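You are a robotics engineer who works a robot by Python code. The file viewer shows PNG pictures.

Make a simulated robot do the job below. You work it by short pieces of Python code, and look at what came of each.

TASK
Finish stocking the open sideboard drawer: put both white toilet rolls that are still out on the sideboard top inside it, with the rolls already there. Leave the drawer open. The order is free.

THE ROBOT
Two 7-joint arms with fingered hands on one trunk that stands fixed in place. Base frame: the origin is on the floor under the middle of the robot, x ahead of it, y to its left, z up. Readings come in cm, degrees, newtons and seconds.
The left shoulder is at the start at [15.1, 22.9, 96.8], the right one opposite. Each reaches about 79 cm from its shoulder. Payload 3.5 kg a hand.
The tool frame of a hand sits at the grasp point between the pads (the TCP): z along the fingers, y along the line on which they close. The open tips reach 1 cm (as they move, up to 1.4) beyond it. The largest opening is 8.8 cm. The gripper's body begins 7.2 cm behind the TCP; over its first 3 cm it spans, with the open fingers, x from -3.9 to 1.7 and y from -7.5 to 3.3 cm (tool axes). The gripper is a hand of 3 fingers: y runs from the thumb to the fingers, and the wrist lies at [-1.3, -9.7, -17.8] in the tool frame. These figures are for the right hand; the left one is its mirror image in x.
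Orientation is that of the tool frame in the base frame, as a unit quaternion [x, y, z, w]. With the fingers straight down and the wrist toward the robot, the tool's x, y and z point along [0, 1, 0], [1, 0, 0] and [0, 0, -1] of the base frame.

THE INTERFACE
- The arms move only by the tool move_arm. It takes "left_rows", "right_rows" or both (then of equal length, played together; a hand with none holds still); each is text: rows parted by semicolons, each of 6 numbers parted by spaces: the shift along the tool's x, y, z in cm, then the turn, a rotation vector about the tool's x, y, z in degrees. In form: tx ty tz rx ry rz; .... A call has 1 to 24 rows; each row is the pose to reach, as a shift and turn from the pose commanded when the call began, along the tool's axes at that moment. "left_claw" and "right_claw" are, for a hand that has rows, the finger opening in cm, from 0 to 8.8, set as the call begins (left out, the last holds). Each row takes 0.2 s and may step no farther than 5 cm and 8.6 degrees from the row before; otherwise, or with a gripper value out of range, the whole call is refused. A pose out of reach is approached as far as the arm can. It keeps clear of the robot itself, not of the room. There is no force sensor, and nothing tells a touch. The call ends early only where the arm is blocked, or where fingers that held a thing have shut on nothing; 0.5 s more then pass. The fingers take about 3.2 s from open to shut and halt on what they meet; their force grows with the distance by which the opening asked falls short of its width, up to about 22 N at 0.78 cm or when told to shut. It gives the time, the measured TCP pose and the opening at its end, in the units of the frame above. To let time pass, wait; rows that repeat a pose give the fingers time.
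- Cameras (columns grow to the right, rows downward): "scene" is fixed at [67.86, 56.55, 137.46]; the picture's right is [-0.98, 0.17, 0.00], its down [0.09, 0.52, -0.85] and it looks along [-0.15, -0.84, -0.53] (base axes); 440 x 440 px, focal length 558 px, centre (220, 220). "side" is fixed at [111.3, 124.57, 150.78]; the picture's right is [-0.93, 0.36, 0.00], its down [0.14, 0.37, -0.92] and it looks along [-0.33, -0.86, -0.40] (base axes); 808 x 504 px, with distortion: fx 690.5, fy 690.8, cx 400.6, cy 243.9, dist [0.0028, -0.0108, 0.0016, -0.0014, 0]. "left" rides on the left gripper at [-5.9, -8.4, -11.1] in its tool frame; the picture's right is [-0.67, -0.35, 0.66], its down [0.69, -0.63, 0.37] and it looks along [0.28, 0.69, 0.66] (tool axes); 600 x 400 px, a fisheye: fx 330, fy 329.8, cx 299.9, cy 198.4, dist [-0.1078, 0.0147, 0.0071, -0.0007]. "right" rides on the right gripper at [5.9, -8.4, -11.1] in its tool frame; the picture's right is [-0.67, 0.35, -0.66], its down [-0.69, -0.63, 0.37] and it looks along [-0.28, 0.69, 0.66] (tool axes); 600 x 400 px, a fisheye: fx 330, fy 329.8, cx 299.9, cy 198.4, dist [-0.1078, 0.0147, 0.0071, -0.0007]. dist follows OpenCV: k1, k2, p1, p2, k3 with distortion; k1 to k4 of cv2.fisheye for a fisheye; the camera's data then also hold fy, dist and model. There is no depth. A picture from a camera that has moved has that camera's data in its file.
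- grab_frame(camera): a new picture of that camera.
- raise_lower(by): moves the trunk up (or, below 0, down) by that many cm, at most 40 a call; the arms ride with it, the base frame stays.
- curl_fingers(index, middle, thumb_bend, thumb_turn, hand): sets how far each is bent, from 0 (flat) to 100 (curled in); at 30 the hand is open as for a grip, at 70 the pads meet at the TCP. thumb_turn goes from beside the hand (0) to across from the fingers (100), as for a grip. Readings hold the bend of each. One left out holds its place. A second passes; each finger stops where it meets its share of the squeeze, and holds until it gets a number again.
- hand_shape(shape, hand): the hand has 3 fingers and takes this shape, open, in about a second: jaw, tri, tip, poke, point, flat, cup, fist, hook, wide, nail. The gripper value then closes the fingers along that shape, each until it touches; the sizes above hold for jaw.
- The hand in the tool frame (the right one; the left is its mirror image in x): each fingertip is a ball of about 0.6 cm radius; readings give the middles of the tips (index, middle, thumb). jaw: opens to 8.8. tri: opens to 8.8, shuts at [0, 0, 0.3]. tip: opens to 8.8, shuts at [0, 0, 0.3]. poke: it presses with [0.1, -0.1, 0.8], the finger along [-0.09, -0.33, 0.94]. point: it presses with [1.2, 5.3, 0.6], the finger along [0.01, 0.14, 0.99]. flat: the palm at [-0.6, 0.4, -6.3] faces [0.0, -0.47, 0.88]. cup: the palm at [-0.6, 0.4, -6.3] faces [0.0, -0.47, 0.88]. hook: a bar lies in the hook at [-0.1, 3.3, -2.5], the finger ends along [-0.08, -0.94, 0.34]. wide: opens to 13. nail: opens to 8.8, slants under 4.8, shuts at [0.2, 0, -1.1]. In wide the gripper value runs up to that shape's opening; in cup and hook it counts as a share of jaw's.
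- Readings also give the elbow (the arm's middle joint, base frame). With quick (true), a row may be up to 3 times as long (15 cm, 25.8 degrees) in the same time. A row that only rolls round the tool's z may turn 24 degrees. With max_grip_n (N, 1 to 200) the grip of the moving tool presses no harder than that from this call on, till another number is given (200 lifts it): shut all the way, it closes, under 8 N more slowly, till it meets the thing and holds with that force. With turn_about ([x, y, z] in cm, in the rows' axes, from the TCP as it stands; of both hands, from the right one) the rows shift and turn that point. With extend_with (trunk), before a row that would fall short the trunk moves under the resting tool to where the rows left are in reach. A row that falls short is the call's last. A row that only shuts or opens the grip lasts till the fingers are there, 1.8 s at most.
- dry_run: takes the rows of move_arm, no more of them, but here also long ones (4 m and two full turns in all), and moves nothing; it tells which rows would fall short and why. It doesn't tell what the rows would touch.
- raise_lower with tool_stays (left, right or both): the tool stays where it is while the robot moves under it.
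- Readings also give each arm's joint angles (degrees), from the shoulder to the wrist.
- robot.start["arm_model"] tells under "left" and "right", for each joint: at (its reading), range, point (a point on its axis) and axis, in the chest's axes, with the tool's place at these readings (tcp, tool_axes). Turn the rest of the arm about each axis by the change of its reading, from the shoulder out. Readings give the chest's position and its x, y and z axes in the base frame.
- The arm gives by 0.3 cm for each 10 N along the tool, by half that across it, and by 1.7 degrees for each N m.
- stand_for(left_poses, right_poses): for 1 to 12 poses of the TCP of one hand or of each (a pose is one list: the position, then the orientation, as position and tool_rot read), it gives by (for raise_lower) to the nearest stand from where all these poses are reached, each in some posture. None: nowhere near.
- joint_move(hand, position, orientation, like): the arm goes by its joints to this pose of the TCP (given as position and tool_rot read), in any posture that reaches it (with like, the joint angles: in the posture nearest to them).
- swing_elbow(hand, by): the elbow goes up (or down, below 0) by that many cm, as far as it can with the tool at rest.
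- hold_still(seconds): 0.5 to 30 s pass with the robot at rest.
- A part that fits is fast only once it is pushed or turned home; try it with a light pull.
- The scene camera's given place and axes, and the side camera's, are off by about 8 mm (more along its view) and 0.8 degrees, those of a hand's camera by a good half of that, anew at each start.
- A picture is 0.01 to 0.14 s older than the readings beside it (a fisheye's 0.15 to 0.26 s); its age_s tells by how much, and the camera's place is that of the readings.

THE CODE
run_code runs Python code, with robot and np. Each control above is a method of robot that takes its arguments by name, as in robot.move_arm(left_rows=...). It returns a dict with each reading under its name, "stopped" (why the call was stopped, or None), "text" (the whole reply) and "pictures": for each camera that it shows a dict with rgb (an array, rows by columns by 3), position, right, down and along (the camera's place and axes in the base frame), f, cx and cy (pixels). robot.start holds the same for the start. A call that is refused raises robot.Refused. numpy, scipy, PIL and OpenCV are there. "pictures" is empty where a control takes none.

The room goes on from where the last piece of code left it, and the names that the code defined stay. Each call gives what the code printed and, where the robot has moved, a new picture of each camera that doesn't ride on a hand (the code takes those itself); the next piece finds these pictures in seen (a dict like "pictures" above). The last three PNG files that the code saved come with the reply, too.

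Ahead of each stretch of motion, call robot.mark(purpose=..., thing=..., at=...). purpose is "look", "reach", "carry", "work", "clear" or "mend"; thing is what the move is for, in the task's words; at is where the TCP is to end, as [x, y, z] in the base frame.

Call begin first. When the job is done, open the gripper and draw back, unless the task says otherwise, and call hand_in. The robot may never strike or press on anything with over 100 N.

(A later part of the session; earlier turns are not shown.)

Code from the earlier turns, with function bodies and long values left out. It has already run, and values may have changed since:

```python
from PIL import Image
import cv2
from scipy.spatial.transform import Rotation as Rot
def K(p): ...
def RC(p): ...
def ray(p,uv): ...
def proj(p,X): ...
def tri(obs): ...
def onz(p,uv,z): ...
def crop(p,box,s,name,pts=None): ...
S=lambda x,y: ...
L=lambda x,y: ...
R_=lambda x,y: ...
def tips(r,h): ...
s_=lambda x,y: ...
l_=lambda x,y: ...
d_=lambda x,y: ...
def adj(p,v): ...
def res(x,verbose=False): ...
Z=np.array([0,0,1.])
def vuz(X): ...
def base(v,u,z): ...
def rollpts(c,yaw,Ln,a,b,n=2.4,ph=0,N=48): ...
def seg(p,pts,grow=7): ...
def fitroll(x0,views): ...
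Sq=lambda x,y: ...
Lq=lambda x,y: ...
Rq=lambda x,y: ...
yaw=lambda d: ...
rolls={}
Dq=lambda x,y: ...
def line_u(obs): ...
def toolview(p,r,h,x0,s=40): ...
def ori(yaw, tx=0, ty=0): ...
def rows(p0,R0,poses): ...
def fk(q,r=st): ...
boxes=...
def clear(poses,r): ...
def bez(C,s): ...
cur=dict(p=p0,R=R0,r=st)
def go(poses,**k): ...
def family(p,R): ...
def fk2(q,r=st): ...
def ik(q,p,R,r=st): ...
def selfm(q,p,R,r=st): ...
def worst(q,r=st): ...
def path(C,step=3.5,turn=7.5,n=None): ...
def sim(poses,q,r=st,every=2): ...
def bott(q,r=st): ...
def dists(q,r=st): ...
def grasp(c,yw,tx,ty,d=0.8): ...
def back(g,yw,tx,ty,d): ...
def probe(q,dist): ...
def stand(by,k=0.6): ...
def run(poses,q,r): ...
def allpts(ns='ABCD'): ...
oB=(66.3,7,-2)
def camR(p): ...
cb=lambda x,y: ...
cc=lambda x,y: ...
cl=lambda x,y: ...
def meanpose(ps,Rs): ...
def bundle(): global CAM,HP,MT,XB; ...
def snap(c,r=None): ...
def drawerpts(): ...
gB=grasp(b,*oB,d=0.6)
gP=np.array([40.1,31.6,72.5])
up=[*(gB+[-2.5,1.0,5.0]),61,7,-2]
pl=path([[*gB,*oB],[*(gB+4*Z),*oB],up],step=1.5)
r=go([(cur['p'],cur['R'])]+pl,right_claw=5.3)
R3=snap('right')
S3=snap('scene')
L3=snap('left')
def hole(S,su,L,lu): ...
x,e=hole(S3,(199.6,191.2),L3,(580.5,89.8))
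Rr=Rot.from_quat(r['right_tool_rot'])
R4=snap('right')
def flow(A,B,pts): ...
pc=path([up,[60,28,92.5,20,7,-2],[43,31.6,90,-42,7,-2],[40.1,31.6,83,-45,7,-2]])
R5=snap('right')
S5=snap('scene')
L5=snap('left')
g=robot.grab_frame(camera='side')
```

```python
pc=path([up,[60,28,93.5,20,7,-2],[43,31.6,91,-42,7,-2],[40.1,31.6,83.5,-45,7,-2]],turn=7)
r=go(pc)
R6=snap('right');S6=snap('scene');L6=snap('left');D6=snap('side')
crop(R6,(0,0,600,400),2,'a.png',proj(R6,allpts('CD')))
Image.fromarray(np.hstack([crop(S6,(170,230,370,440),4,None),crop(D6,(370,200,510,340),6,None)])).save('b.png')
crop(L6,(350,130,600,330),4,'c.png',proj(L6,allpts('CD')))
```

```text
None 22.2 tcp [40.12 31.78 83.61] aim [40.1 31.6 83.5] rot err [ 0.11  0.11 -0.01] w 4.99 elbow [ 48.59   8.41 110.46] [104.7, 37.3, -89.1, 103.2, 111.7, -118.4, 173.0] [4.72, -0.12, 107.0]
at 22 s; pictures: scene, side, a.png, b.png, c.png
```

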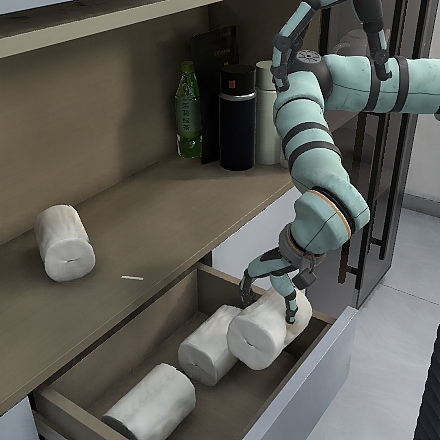

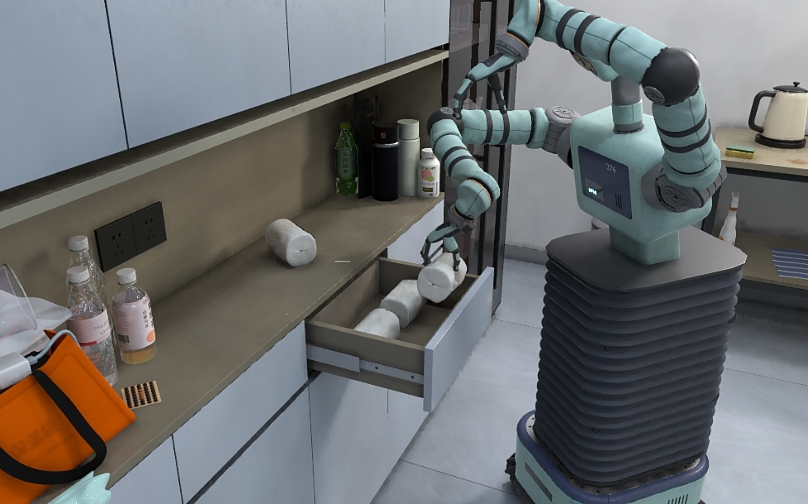

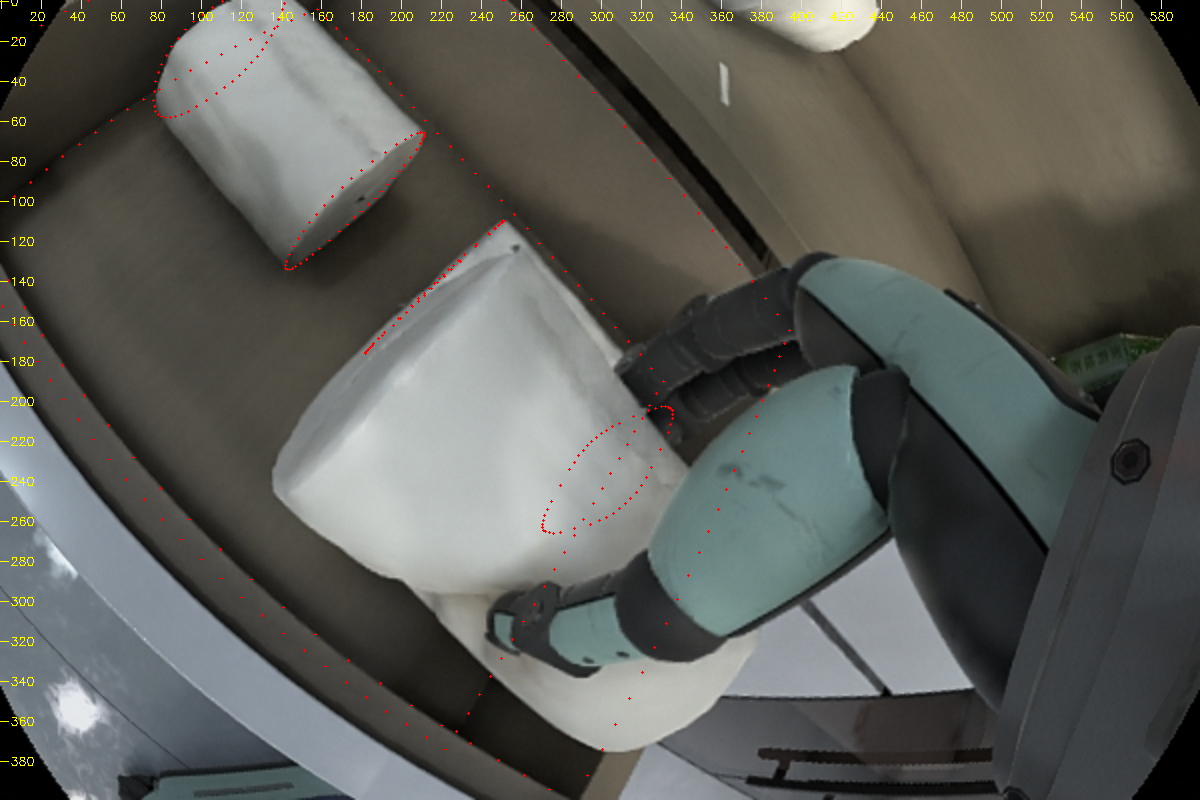

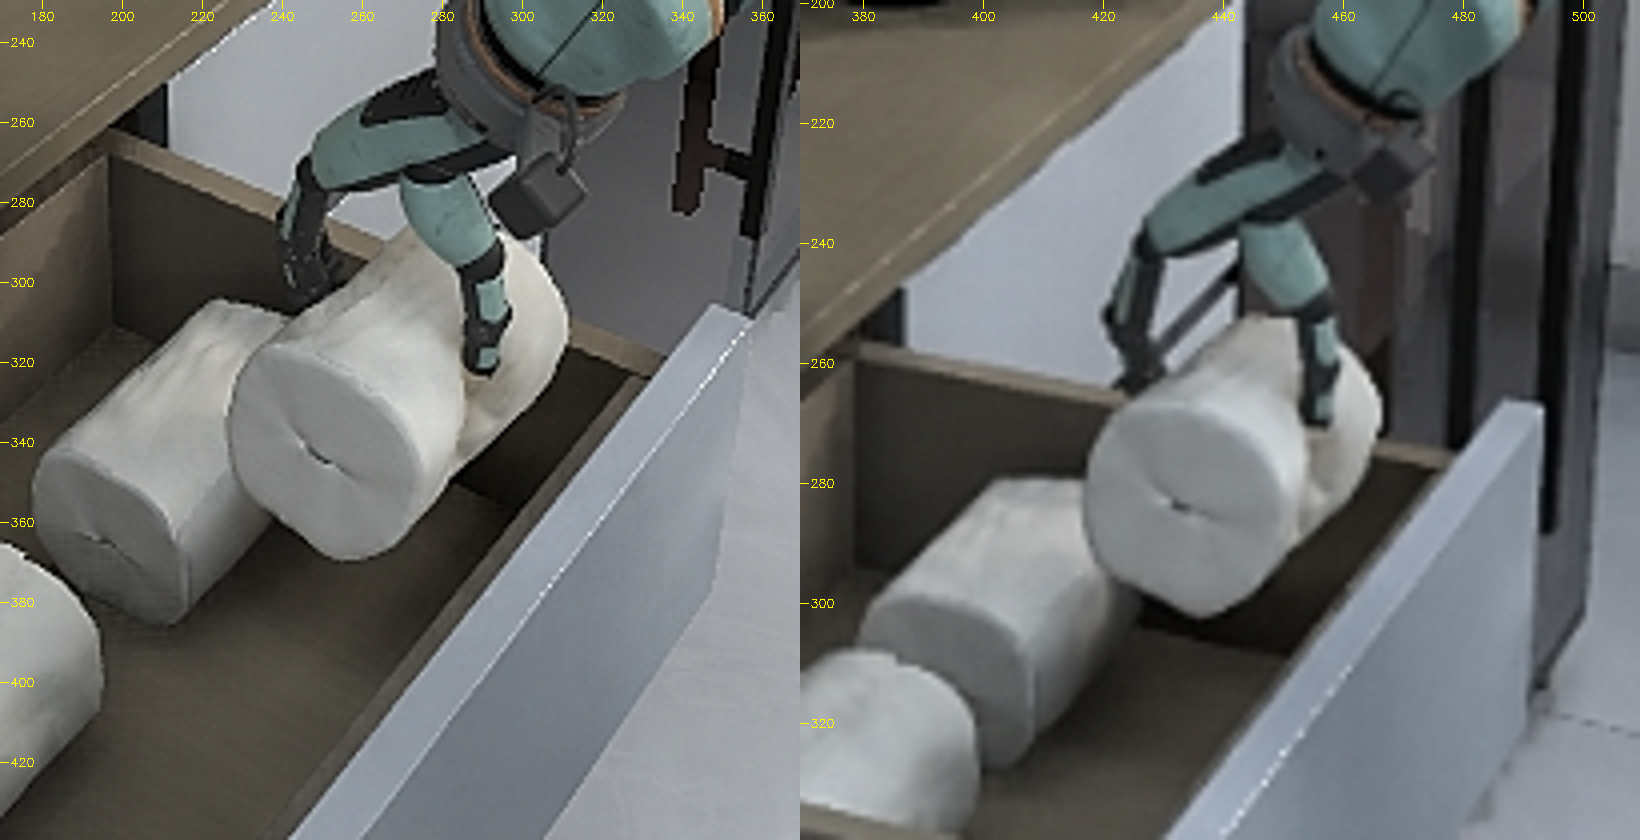

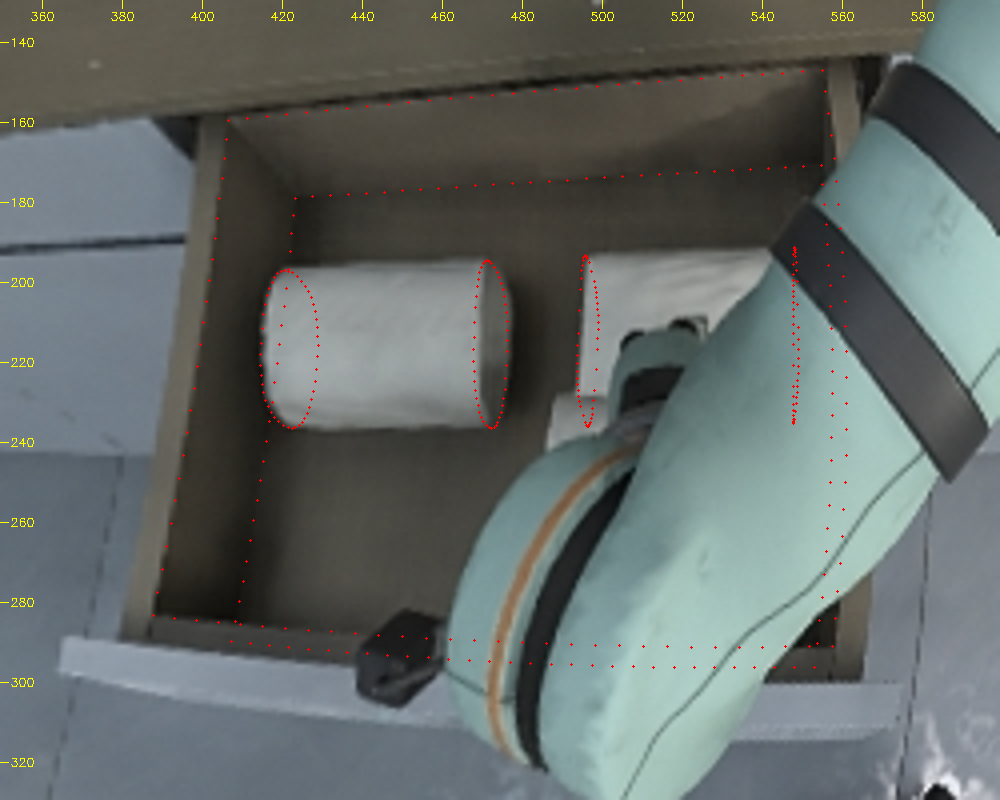

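```python
def onu(p,uv,u):
    o,d=ray(p,uv);o=vuz(o);d=vuz(d);return o+d*(u-o[1])/d[1]
print(vuz(tri([(S6,(249.3,344.3)),(D6,(432.8,283.6))])[0]))
print('left edge',vuz(onz(L6,(487.5,229),83)))
for n,uv in [('hole',(249.3,344.3)),('bottom',(256,369.5)),('top',(243,316.5)),('l',(226,335)),('r',(276,347))]: print(n,onu(S6,uv,37.2))
for n,uv in [('hole',(432.8,283.6)),('bottom',(436,302.3)),('top',(432,266.5)),('l',(416.7,281)),('r',(451.5,287))]: print(n,onu(D6,uv,37.2))
for n,uv in [('far r',(311.5,311)),('far top',(285,284))]: print(n,onu(S6,uv,26.3))
print('far top',onu(D6,(446,252),26.3),'far r',onu(D6,(466.3,268),26.3))
```

```text
[39.99 37.53 81.62]
left edge [43.69 37.33 83.  ]
hole [40.12 37.2  81.24]
bottom [38.9 37.2 77. ]
top [41.24 37.2  85.81]
l [44.14 37.2  80.88]
r [35.85 37.2  83.06]
hole [40.19 37.2  81.47]
bottom [39.31 37.2  76.92]
top [40.47 37.2  85.65]
l [44.1  37.2  81.32]
r [35.73 37.2  81.53]
far r [36.01 26.3  81.69]
far top [40.75 26.3  84.73]
far top [41.18 26.3  84.61] far r [36.   26.3  81.43]
at 22 s; pictures: none, as the robot has not moved
```

```python
oP=(-45,7,-2);gP=np.array([40.25,31.6,74.3])
robot.mark(purpose='carry',thing='nearer white toilet roll, into the open drawer',at=[float(x) for x in base(*gP)])
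r=go(path([[*vuz(cur['p']),*oP],[*gP,*oP]],step=1.5))
if not r['stopped']:
    robot.mark(purpose='clear',thing='nearer white toilet roll, now in the drawer',at=[float(x) for x in base(*gP)])
    r=go([(cur['p'],cur['R'])],right_claw=8.2)
print(r['right_fingertips'])
R6=snap('right');S6=snap('scene');D6=snap('side')
crop(R6,(0,0,600,400),2,'a.png',proj(R6,allpts('CD')))
Image.fromarray(np.hstack([crop(S6,(150,230,350,440),4,None,proj(S6,allpts('C'))),crop(D6,(360,220,500,360),6,None)])).save('b.png')
```

```text
None 24.3 tcp [40.14 31.66 74.47] aim [40.25 31.6  74.3 ] rot err [-0.04  0.17  0.  ] w 4.99 elbow [ 47.86   8.97 103.66] [93.1, 32.1, -91.6, 97.0, 96.9, -112.7, 170.6] [4.51, -0.09, 107.15]
None 26.2 tcp [40.2  31.63 74.34] aim [40.25 31.6  74.3 ] rot err [0.12 0.11 0.14] w 8.12 elbow [ 47.89   8.91 103.4 ] [93.0, 32.3, -91.6, 96.9, 96.7, -112.5, 170.3] [4.51, -0.1, 107.14]
[[0.47, 4.65, 0.22], [-0.91, 4.73, 0.32], [0.01, -4.81, 0.22]]
at 26 s; pictures: scene, side, a.png, b.png
```

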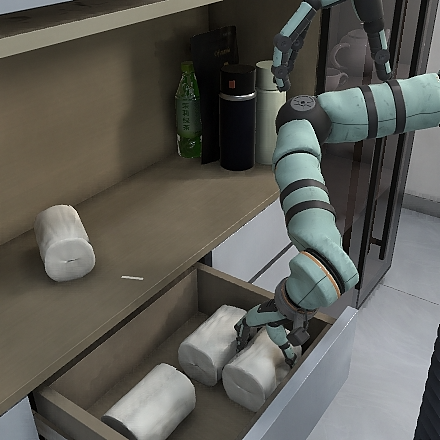

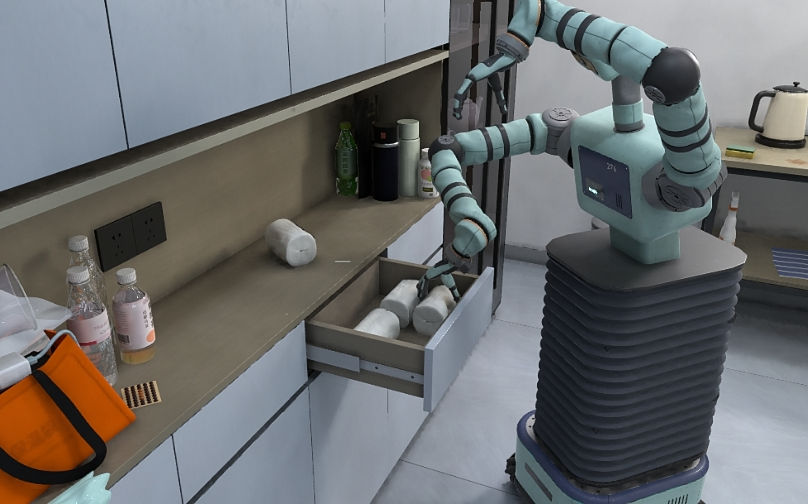

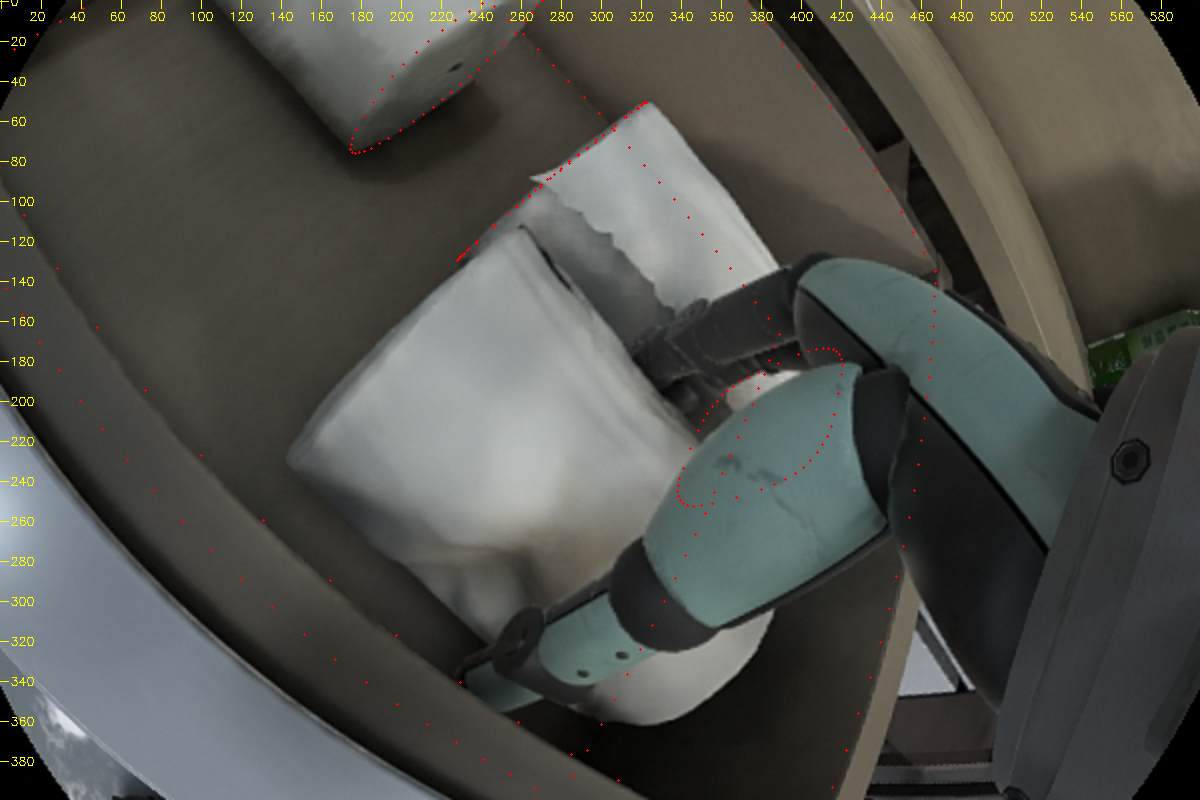

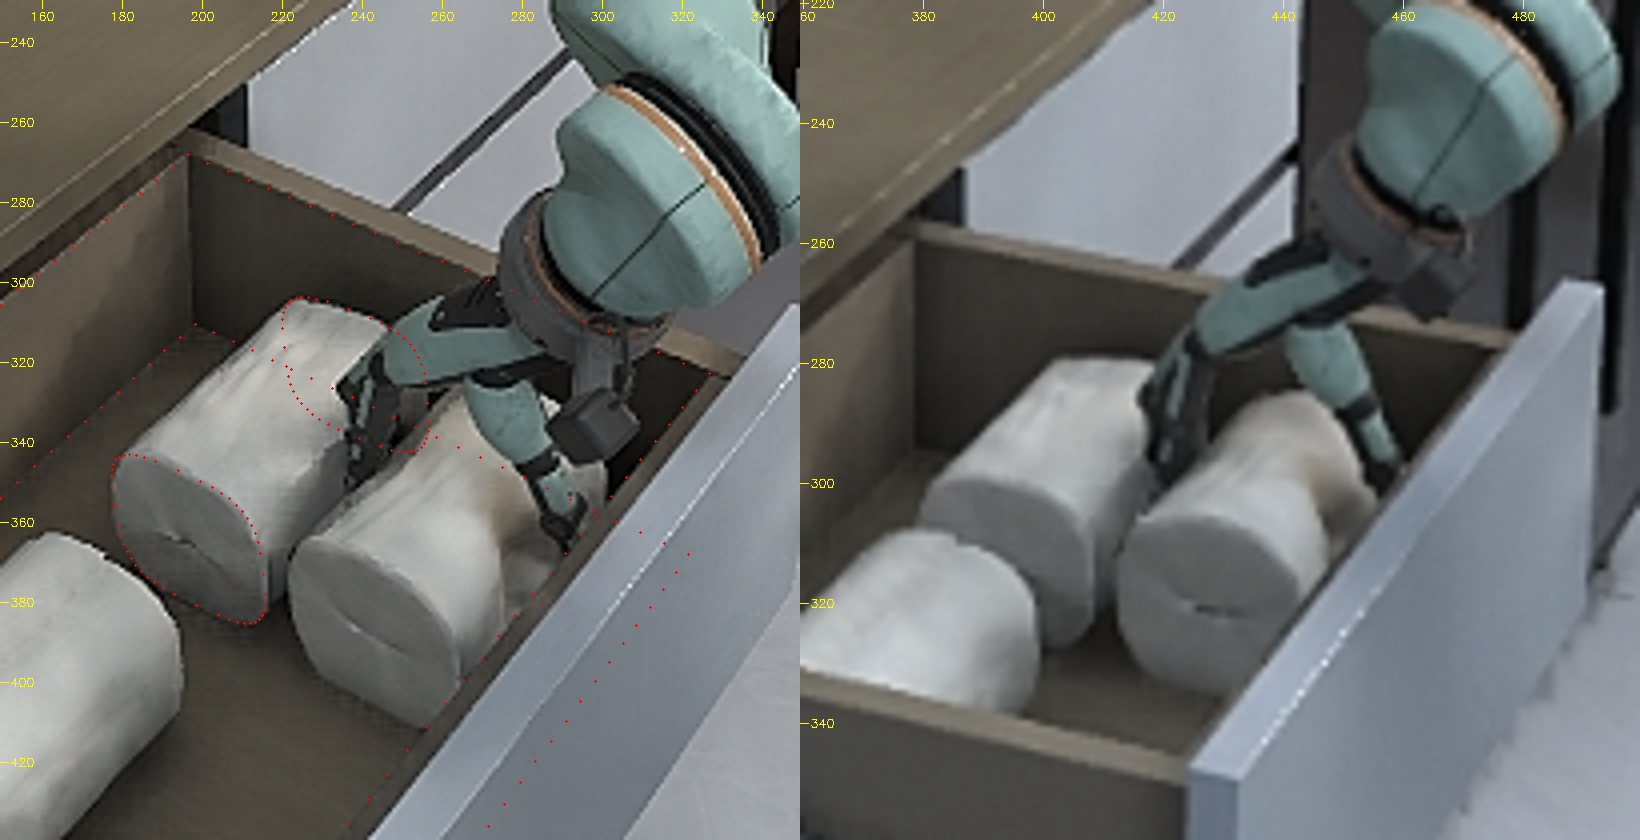

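```python
def stand2(by):
    f=by/10;th=np.radians(24.3-10.5*f)
    return {'chest position':[9.7-5.15*f,-.1,95.19+12*f],'chest axes':[[np.cos(th),0,-np.sin(th)],[0,1,0],[np.sin(th),0,np.cos(th)]]}
a=vuz(rolls['A'][:3]);a[2]=85.85
oA=(13.8,-3,0);gA=grasp(a,*oA,d=0.2);preA=back(gA,*oA,5.5)
entA=[66,38,93,5,-2,0]
pa=path([[*gP,*oP],[40.4,31.6,88,*oP],[44,34,93.5,-35,4,-1],entA],step=3.5)
q=sim(pa,r['right_joint angles'],r,1)
for k in np.linspace(10,2,9): q=ik(q,*pa[-1],stand2(k))
rs=stand2(2);boxes['lefthand']=([25,33,112.5],[36,45,140])
q=sim(path([entA,[*preA,*oA]])+path([[*preA,*oA],[*gA,*oA]]),q,rs,3)
oP2=(-45,0,0)
q=sim(path([[*gA,*oA],[*(gA+9*Z),*oA],[54,45,94,-20],[41,48.6,88,*oP2],[40.2,48.6,83,*oP2]])+path([[40.2,48.6,83,*oP2],[40.2,48.6,73,*oP2]]),q,rs,3)
d=robot.dry_run(right_rows=rows(cur['p'],cur['R'],pa));print(d['text'])
if 'every row' in d['text']:
    robot.mark(purpose='reach',thing='second white toilet roll on the sideboard top',at=[float(x) for x in base(*gA)])
    r=go(pa)
    R7=snap('right');L7=snap('left');S7=snap('scene')
    crop(R7,(0,0,600,400),2,'a.png',proj(R7,allpts('ACD')))
    Image.fromarray(np.hstack([crop(S7,(150,240,350,440),4,None),crop(L7,(370,130,600,330),4,None)])).save('b.png')
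```

```text
0 [40.3 31.6 75.8] [  94.   33.  -91.   97.   98. -113.  170.] [ 48.   9. 104.] (1.9, 'panel')
1 [40.4 31.7 78.5] [  97.   35.  -90.   99.  102. -115.  170.] [ 48.   8. 106.] (2.1, 'panel')
2 [40.9 31.9 81.8] [ 101.   37.  -89.  101.  106. -117.  169.] [ 49.   8. 108.] (3.2, 'panel')
3 [41.9 32.3 84.9] [ 103.   39.  -87.  101.  108. -118.  165.] [ 49.   7. 110.] (6.1, 'panel')
4 [43.6 32.9 87.7] [ 104.   42.  -84.  100.  108. -118.  158.] [ 50.   6. 111.] (9.3, 'panel')
5 [46.1 33.6 89.8] [ 103.   44.  -80.   99.  104. -117.  148.] [ 50.   5. 111.] (7.7, 'lefthand')
6 [49.  34.4 91.2] [ 101.   46.  -76.   96.   99. -114.  135.] [ 51.   4. 111.] (7.5, 'lefthand')
7 [52.1 35.2 92.1] [  98.   48.  -71.   93.   93. -108.  121.] [ 52.   3. 110.] (8.6, 'lefthand')
8 [55.4 35.9 92.6] [  95.   49.  -67.   88.   88. -101.  106.] [ 52.   2. 109.] (10.3, 'upper')
9 [58.6 36.6 92.9] [ 93.  50. -64.  82.  84. -93.  90.] [ 52.   1. 108.] (9.0, 'upper')
10 [61.9 37.2 93. ] [ 91.  49. -61.  75.  83. -85.  75.] [ 52.   1. 107.] (7.4, 'upper')
11 [64.5 37.7 93. ] [ 91.  48. -59.  68.  83. -79.  61.] [ 52.   2. 107.] (7.0, 'upper')
12 [66. 38. 93.] [ 91.  47. -58.  63.  84. -76.  53.] [ 52.   2. 107.] (7.0, 'upper')
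0 [67.3 38.  92.8] [105.  56. -53.  71.  94. -90.  57.] [ 56.   3. 101.] (7.3, 'upper')
3 [74.8 38.3 91.7] [106.  49. -48.  43.  95. -82.  26.] [ 54.   6. 101.] (8.5, 'upper')
6 [76.1 38.5 88.8] [105.  47. -48.  37.  94. -77.  19.] [54.  7. 99.] (8.7, 'wall')
8 [76.2 38.6 86. ] [102.  47. -48.  39.  93. -74.  18.] [54.  7. 98.] (8.6, 'wall')
0 [76.  38.7 87.6] [103.  47. -48.  39.  94. -76.  20.] [54.  7. 99.] (8.8, 'wall')
3 [68.1 40.9 91.9] [107.  50. -55.  61.  90. -89.  60.] [ 54.   6. 101.] (8.2, 'upper')
6 [58.2 43.7 91.8] [ 113.   43.  -64.   72.   93. -108.  100.] [ 52.  10. 102.] (9.7, 'lefthand')
9 [48.6 46.4 89.4] [ 120.   30.  -73.   71.  104. -124.  136.] [ 47.  15. 104.] (1.5, 'lefthand')
12 [40.8 48.5 84.4] [ 123.   16.  -81.   61.  114. -129.  159.] [ 41.  20. 103.] (4.6, 'panel')
15 [40.2 48.6 79.4] [ 118.   13.  -83.   61.  109. -125.  160.] [ 41.  21. 100.] (1.8, 'panel')
18 [40.2 48.6 73. ] [ 112.   10.  -85.   59.  101. -119.  158.] [40. 21. 96.] (1.7, 'panel')
every row is in reach
right fingertips at the last pose, as now bent (base frame): [[78.2, -18.9, 92.9], [78.3, -20.3, 92.9], [68.7, -20.2, 92.7]]
None 29.9 tcp [65.91 38.08 93.07] aim [66. 38. 93.] rot err [-0.08 -0.11 -0.22] w 8.12 elbow [ 52.13   1.58 107.16] [91.1, 48.6, -59.2, 65.4, 84.4, -76.0, 55.2] [4.61, 0.07, 107.19]
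at 30 s; pictures: scene, side, a.png, b.png
```

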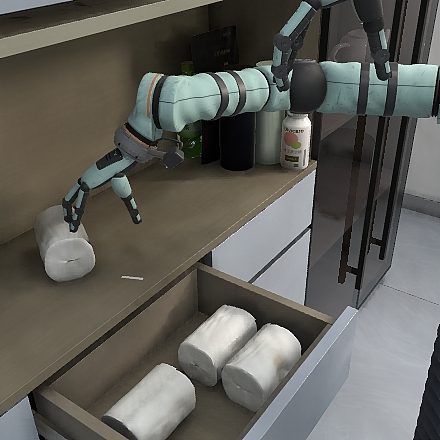

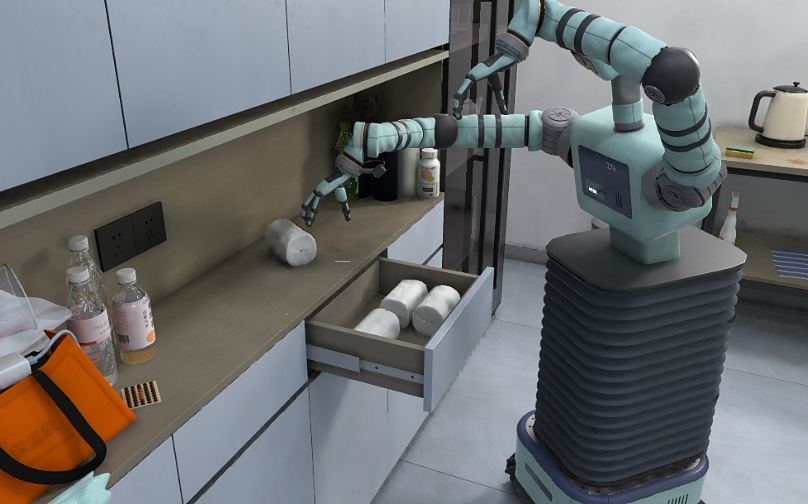

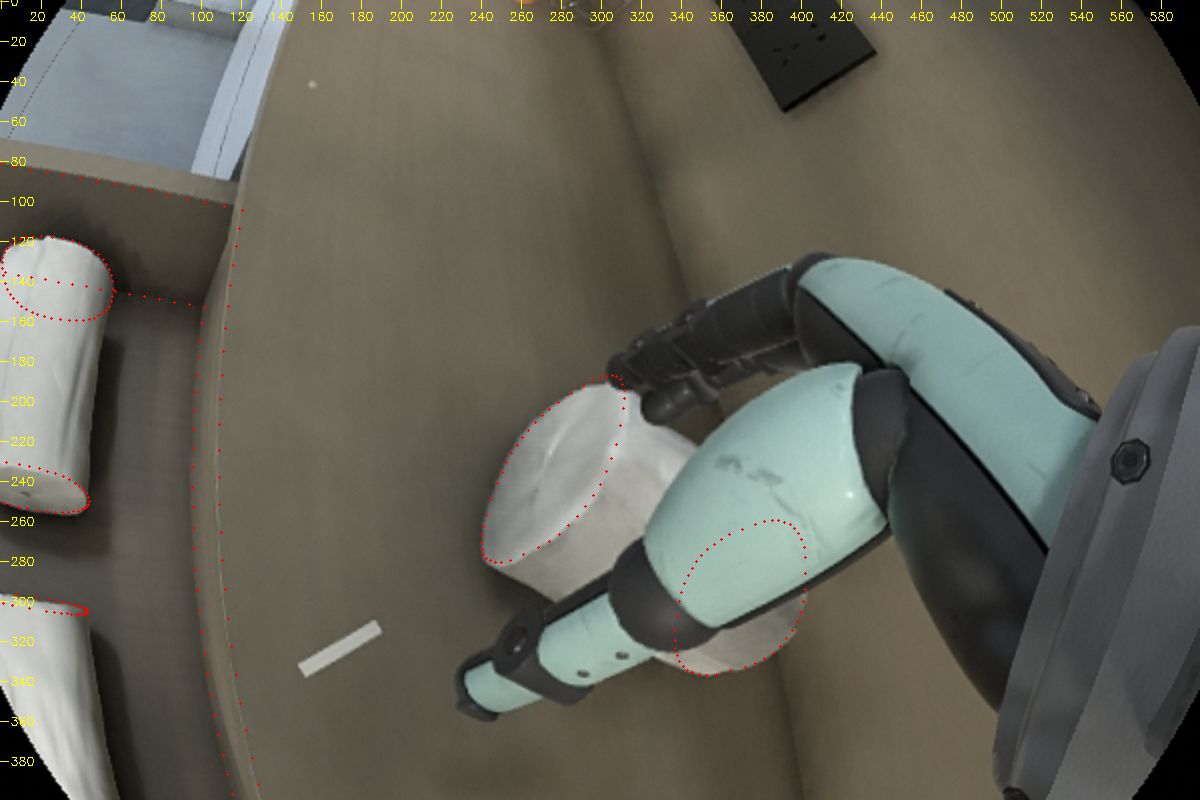

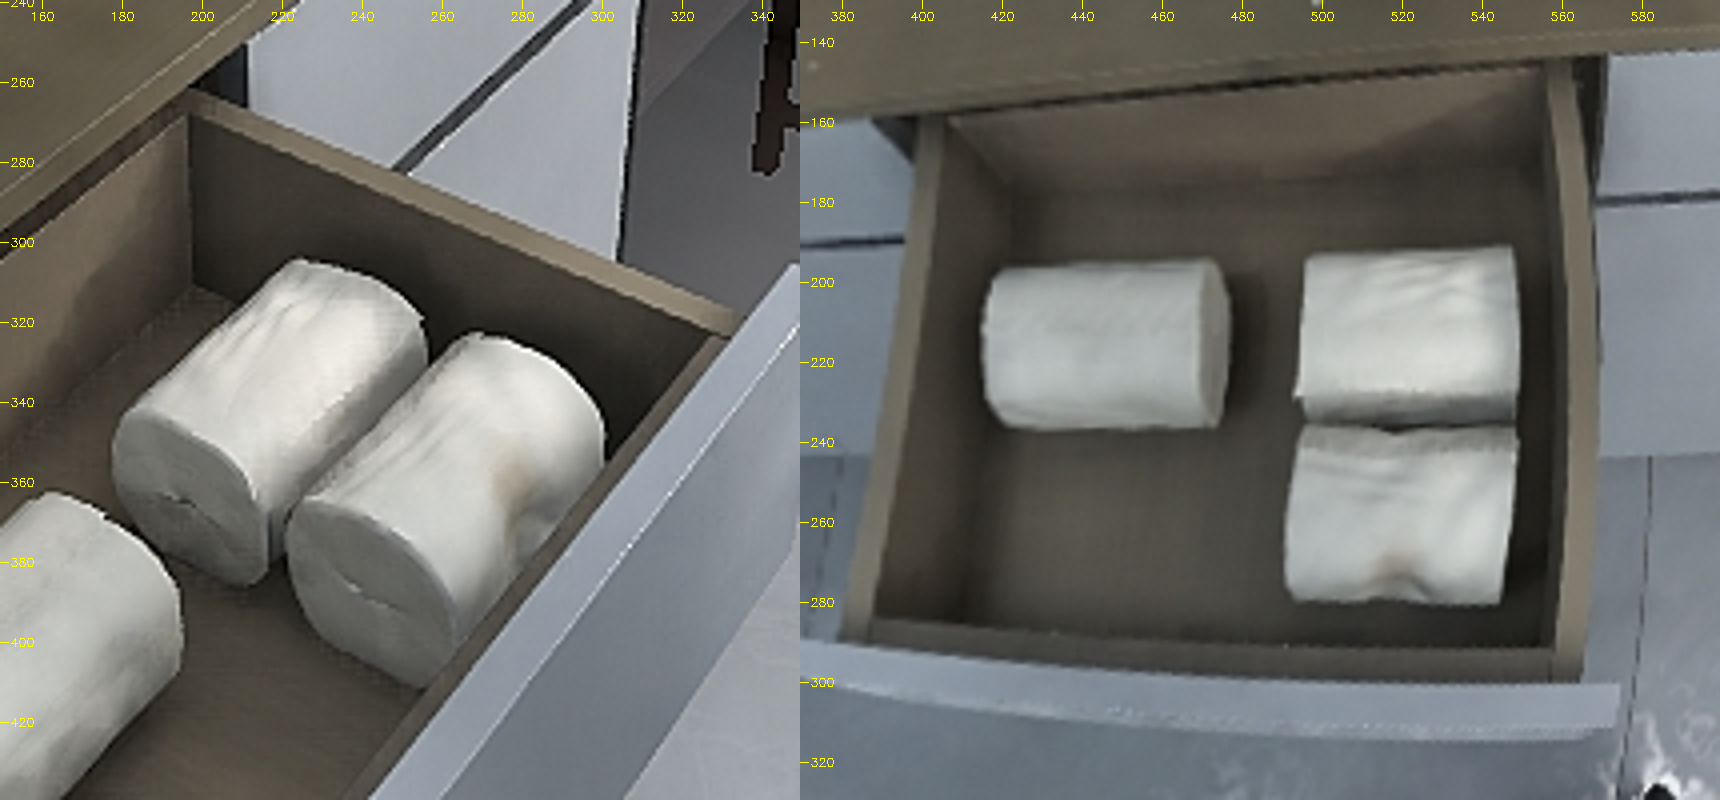

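```python
r=robot.raise_lower(by=-7,tool_stays='right');cur['r']=r
print(r['stopped'],vuz(r['right_position']),(Rot.from_quat(r['right_tool_rot'])*cur['R'].inv()).as_rotvec(degrees=True),vuz(r['right_elbow']),r['right_joint angles'],vuz(r['left_position']))
boxes['lefthand']=([25,33,r['left_position'][2]-1],[36,45,140])
oA=(13.8,-4,0);gA=grasp(a,*oA,d=0.0);preA=back(gA,*oA,5.7)
pa=path([entA,[73,38.3,93,12,-4,0],[*preA,*oA]],step=3);pb=path([[*preA,*oA],[*gA,*oA]],step=1.5)
sim(pa+pb,r['right_joint angles'],r)
d=robot.dry_run(right_rows=rows(cur['p'],cur['R'],pa+pb));print(d['text'])
if 'every row' in d['text'] and not r['stopped']:
    r=go(pa,right_claw=8.8)
    R8=snap('right');S8=snap('scene');L8=snap('left');pp=np.r_[tips(r,'right'),rollpts(rolls['A'][:3],*rolls['A'][3:])]
    crop(R8,(0,0,600,400),2,'a.png',proj(R8,allpts('ACD')))
    Image.fromarray(np.hstack([crop(S8,(0,160,130,290),6,None,proj(S8,pp)),crop(L8,(400,0,530,130),6,None,proj(L8,pp))])).save('b.png')
```

```text
None [65.72 37.87 93.25] [-0.08 -0.11 -0.22] [ 55.23   1.8  102.25] [103.4, 56.8, -55.4, 74.9, 93.1, -90.2, 62.8] [ 30.48  38.84 114.69]
0 [67.3 38.1 93. ] [103.  55. -54.  69.  93. -87.  56.] [ 55.   3. 102.] (7.1, 'upper')
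2 [72.5 38.2 92.5] [103.  51. -51.  52.  94. -81.  34.] [ 54.   4. 101.] (7.8, 'upper')
4 [76.  38.3 91.5] [105.  45. -48.  34.  95. -76.  17.] [ 53.   7. 102.] (8.8, 'wall')
6 [76.1 38.4 89.9] [104.  46. -49.  35.  95. -75.  17.] [ 53.   7. 101.] (8.8, 'wall')
8 [76.2 38.5 87.4] [101.  45. -49.  36.  93. -72.  16.] [ 53.   7. 100.] (8.7, 'wall')
10 [76.2 38.6 85.8] [100.  45. -49.  36.  93. -70.  15.] [53.  7. 99.] (8.6, 'wall')
every row is in reach
right fingertips at the last pose, as now bent (base frame): [[85.6, -25.0, 86.0], [85.9, -26.3, 86.0], [76.5, -27.7, 85.4]]
None 33.1 tcp [75.88 38.28 91.7 ] aim [76.02 38.29 91.53] rot err [ 0.12  0.42 -0.06] w 8.32 elbow [ 53.78   6.47 101.61] [104.5, 47.4, -47.9, 38.9, 95.2, -78.1, 20.2] [8.22, -0.0, 99.0]
at 33 s; pictures: scene, side, a.png, b.png
```

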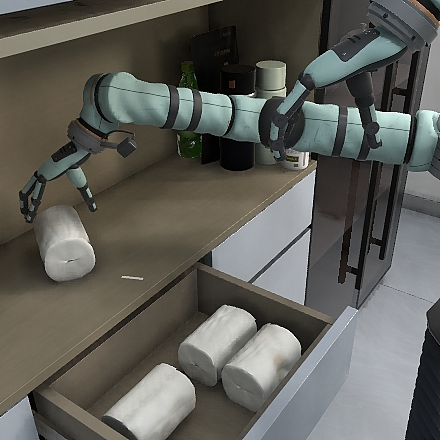

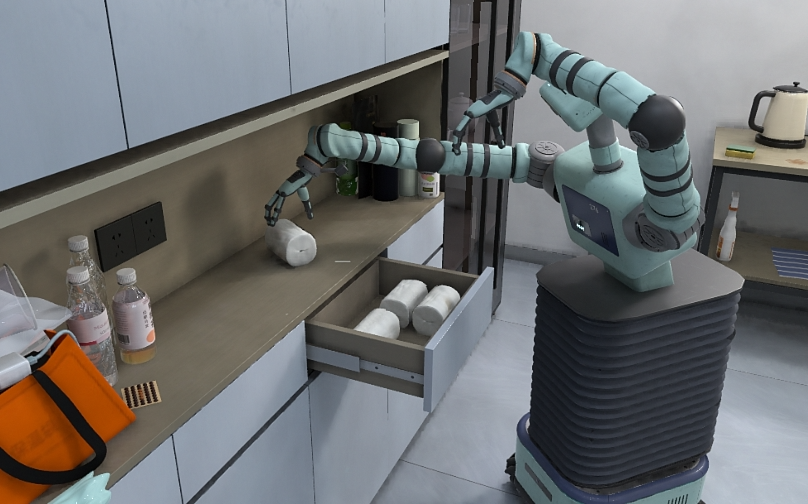

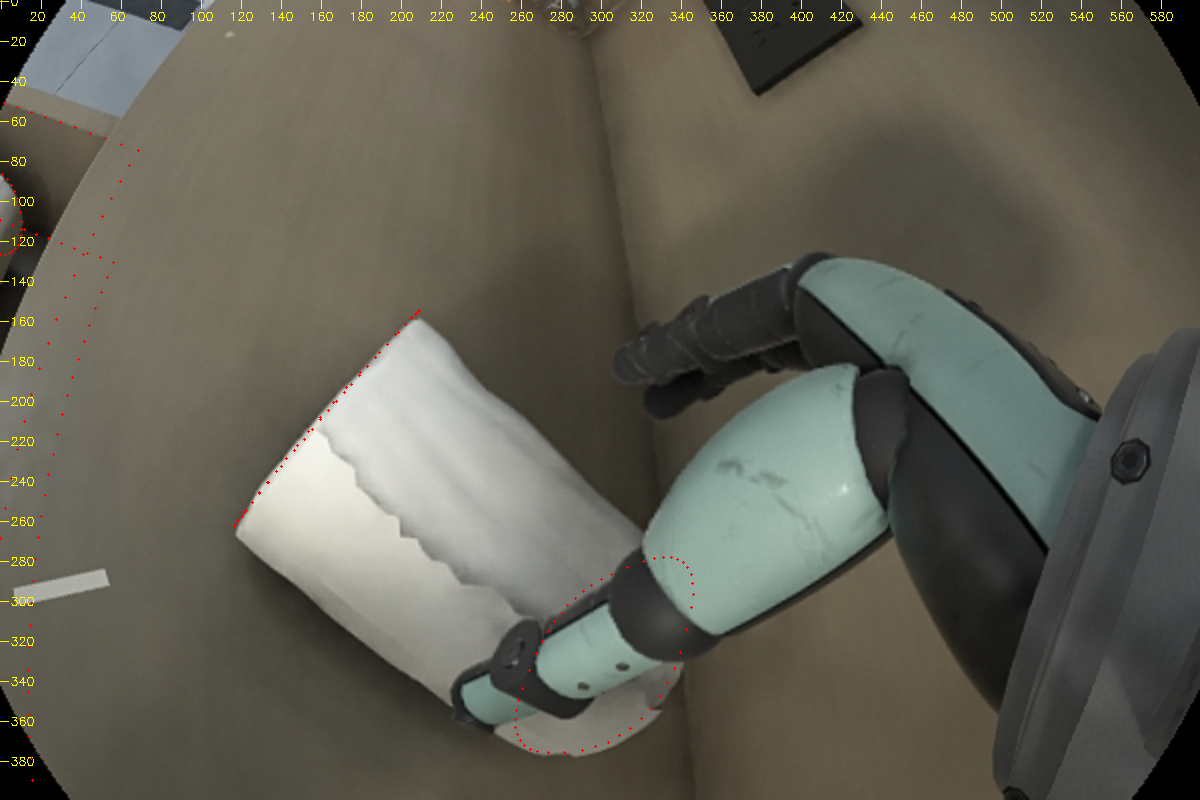

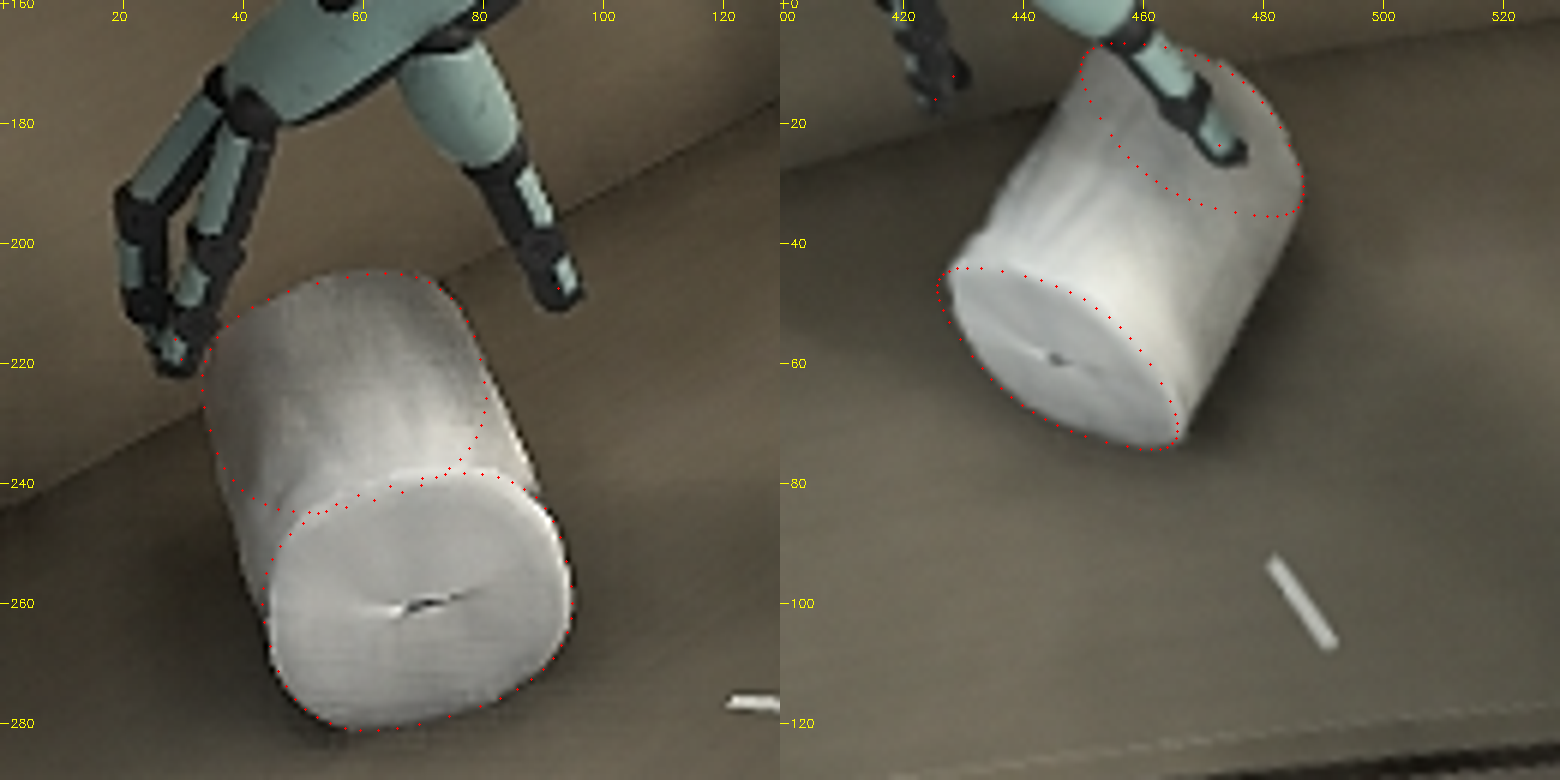

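```python
print(r['right_fingertips'])
r=go(pb,right_claw=8.8)
if not r['stopped']:
    r=go([(cur['p'],cur['R'])],right_claw=5.8);print(r['right_fingertips'])
    S9=snap('scene')
    gP2=np.array([40.2,48.6,73])
    robot.mark(purpose='carry',thing='second white toilet roll, into the open drawer',at=[float(x) for x in base(*gP2)])
    up=[*(gA+[-2.5,0.8,4.5]),11,-4,0]
    r=go(path([[*gA,*oA],[*(gA+3.5*Z),*oA],up],step=1.4));print(r['right_fingertips'])
R10=snap('right');S10=snap('scene');L10=snap('left')
crop(R10,(0,0,600,400),2,'a.png')
Image.fromarray(np.hstack([crop(S9,(10,160,130,290),5,None),crop(S10,(10,160,130,290),5,None),crop(L10,(400,0,520,130),5,None)])).save('b.png')
```

```text
[[0.49, 5.02, 0.25], [-0.82, 5.02, 0.32], [0.01, -5.05, 0.07]]
None 35.5 tcp [76.18 38.64 85.77] aim [76.23 38.63 85.84] rot err [ 0.14  0.26 -0.15] w 8.32 elbow [53.98  5.83 98.56] [98.3, 46.8, -47.9, 41.3, 91.9, -71.4, 18.9] [8.22, -0.0, 99.0]
None 36.8 tcp [76.18 38.64 85.72] aim [76.23 38.63 85.84] rot err [ 0.21  0.35 -0.14] w 5.17 elbow [53.98  5.83 98.56] [98.3, 46.8, -47.9, 41.4, 91.9, -71.4, 18.9] [8.24, -0.01, 98.99]
[[0.52, 3.07, 0.42], [-0.93, 3.49, 0.25], [0.13, -2.91, 0.37]]
None 38.4 tcp [73.45 39.23 90.45] aim [73.73 39.43 90.34] rot err [-0.32  0.14  0.11] w 5.55 elbow [ 54.23   5.48 100.59] [101.6, 48.8, -49.1, 49.4, 90.5, -78.4, 32.0] [8.25, 0.01, 98.99]
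[[0.48, 3.35, 0.36], [-0.91, 3.35, 0.42], [0.02, -3.42, 0.34]]
at 39 s; pictures: scene, side, a.png, b.png
```

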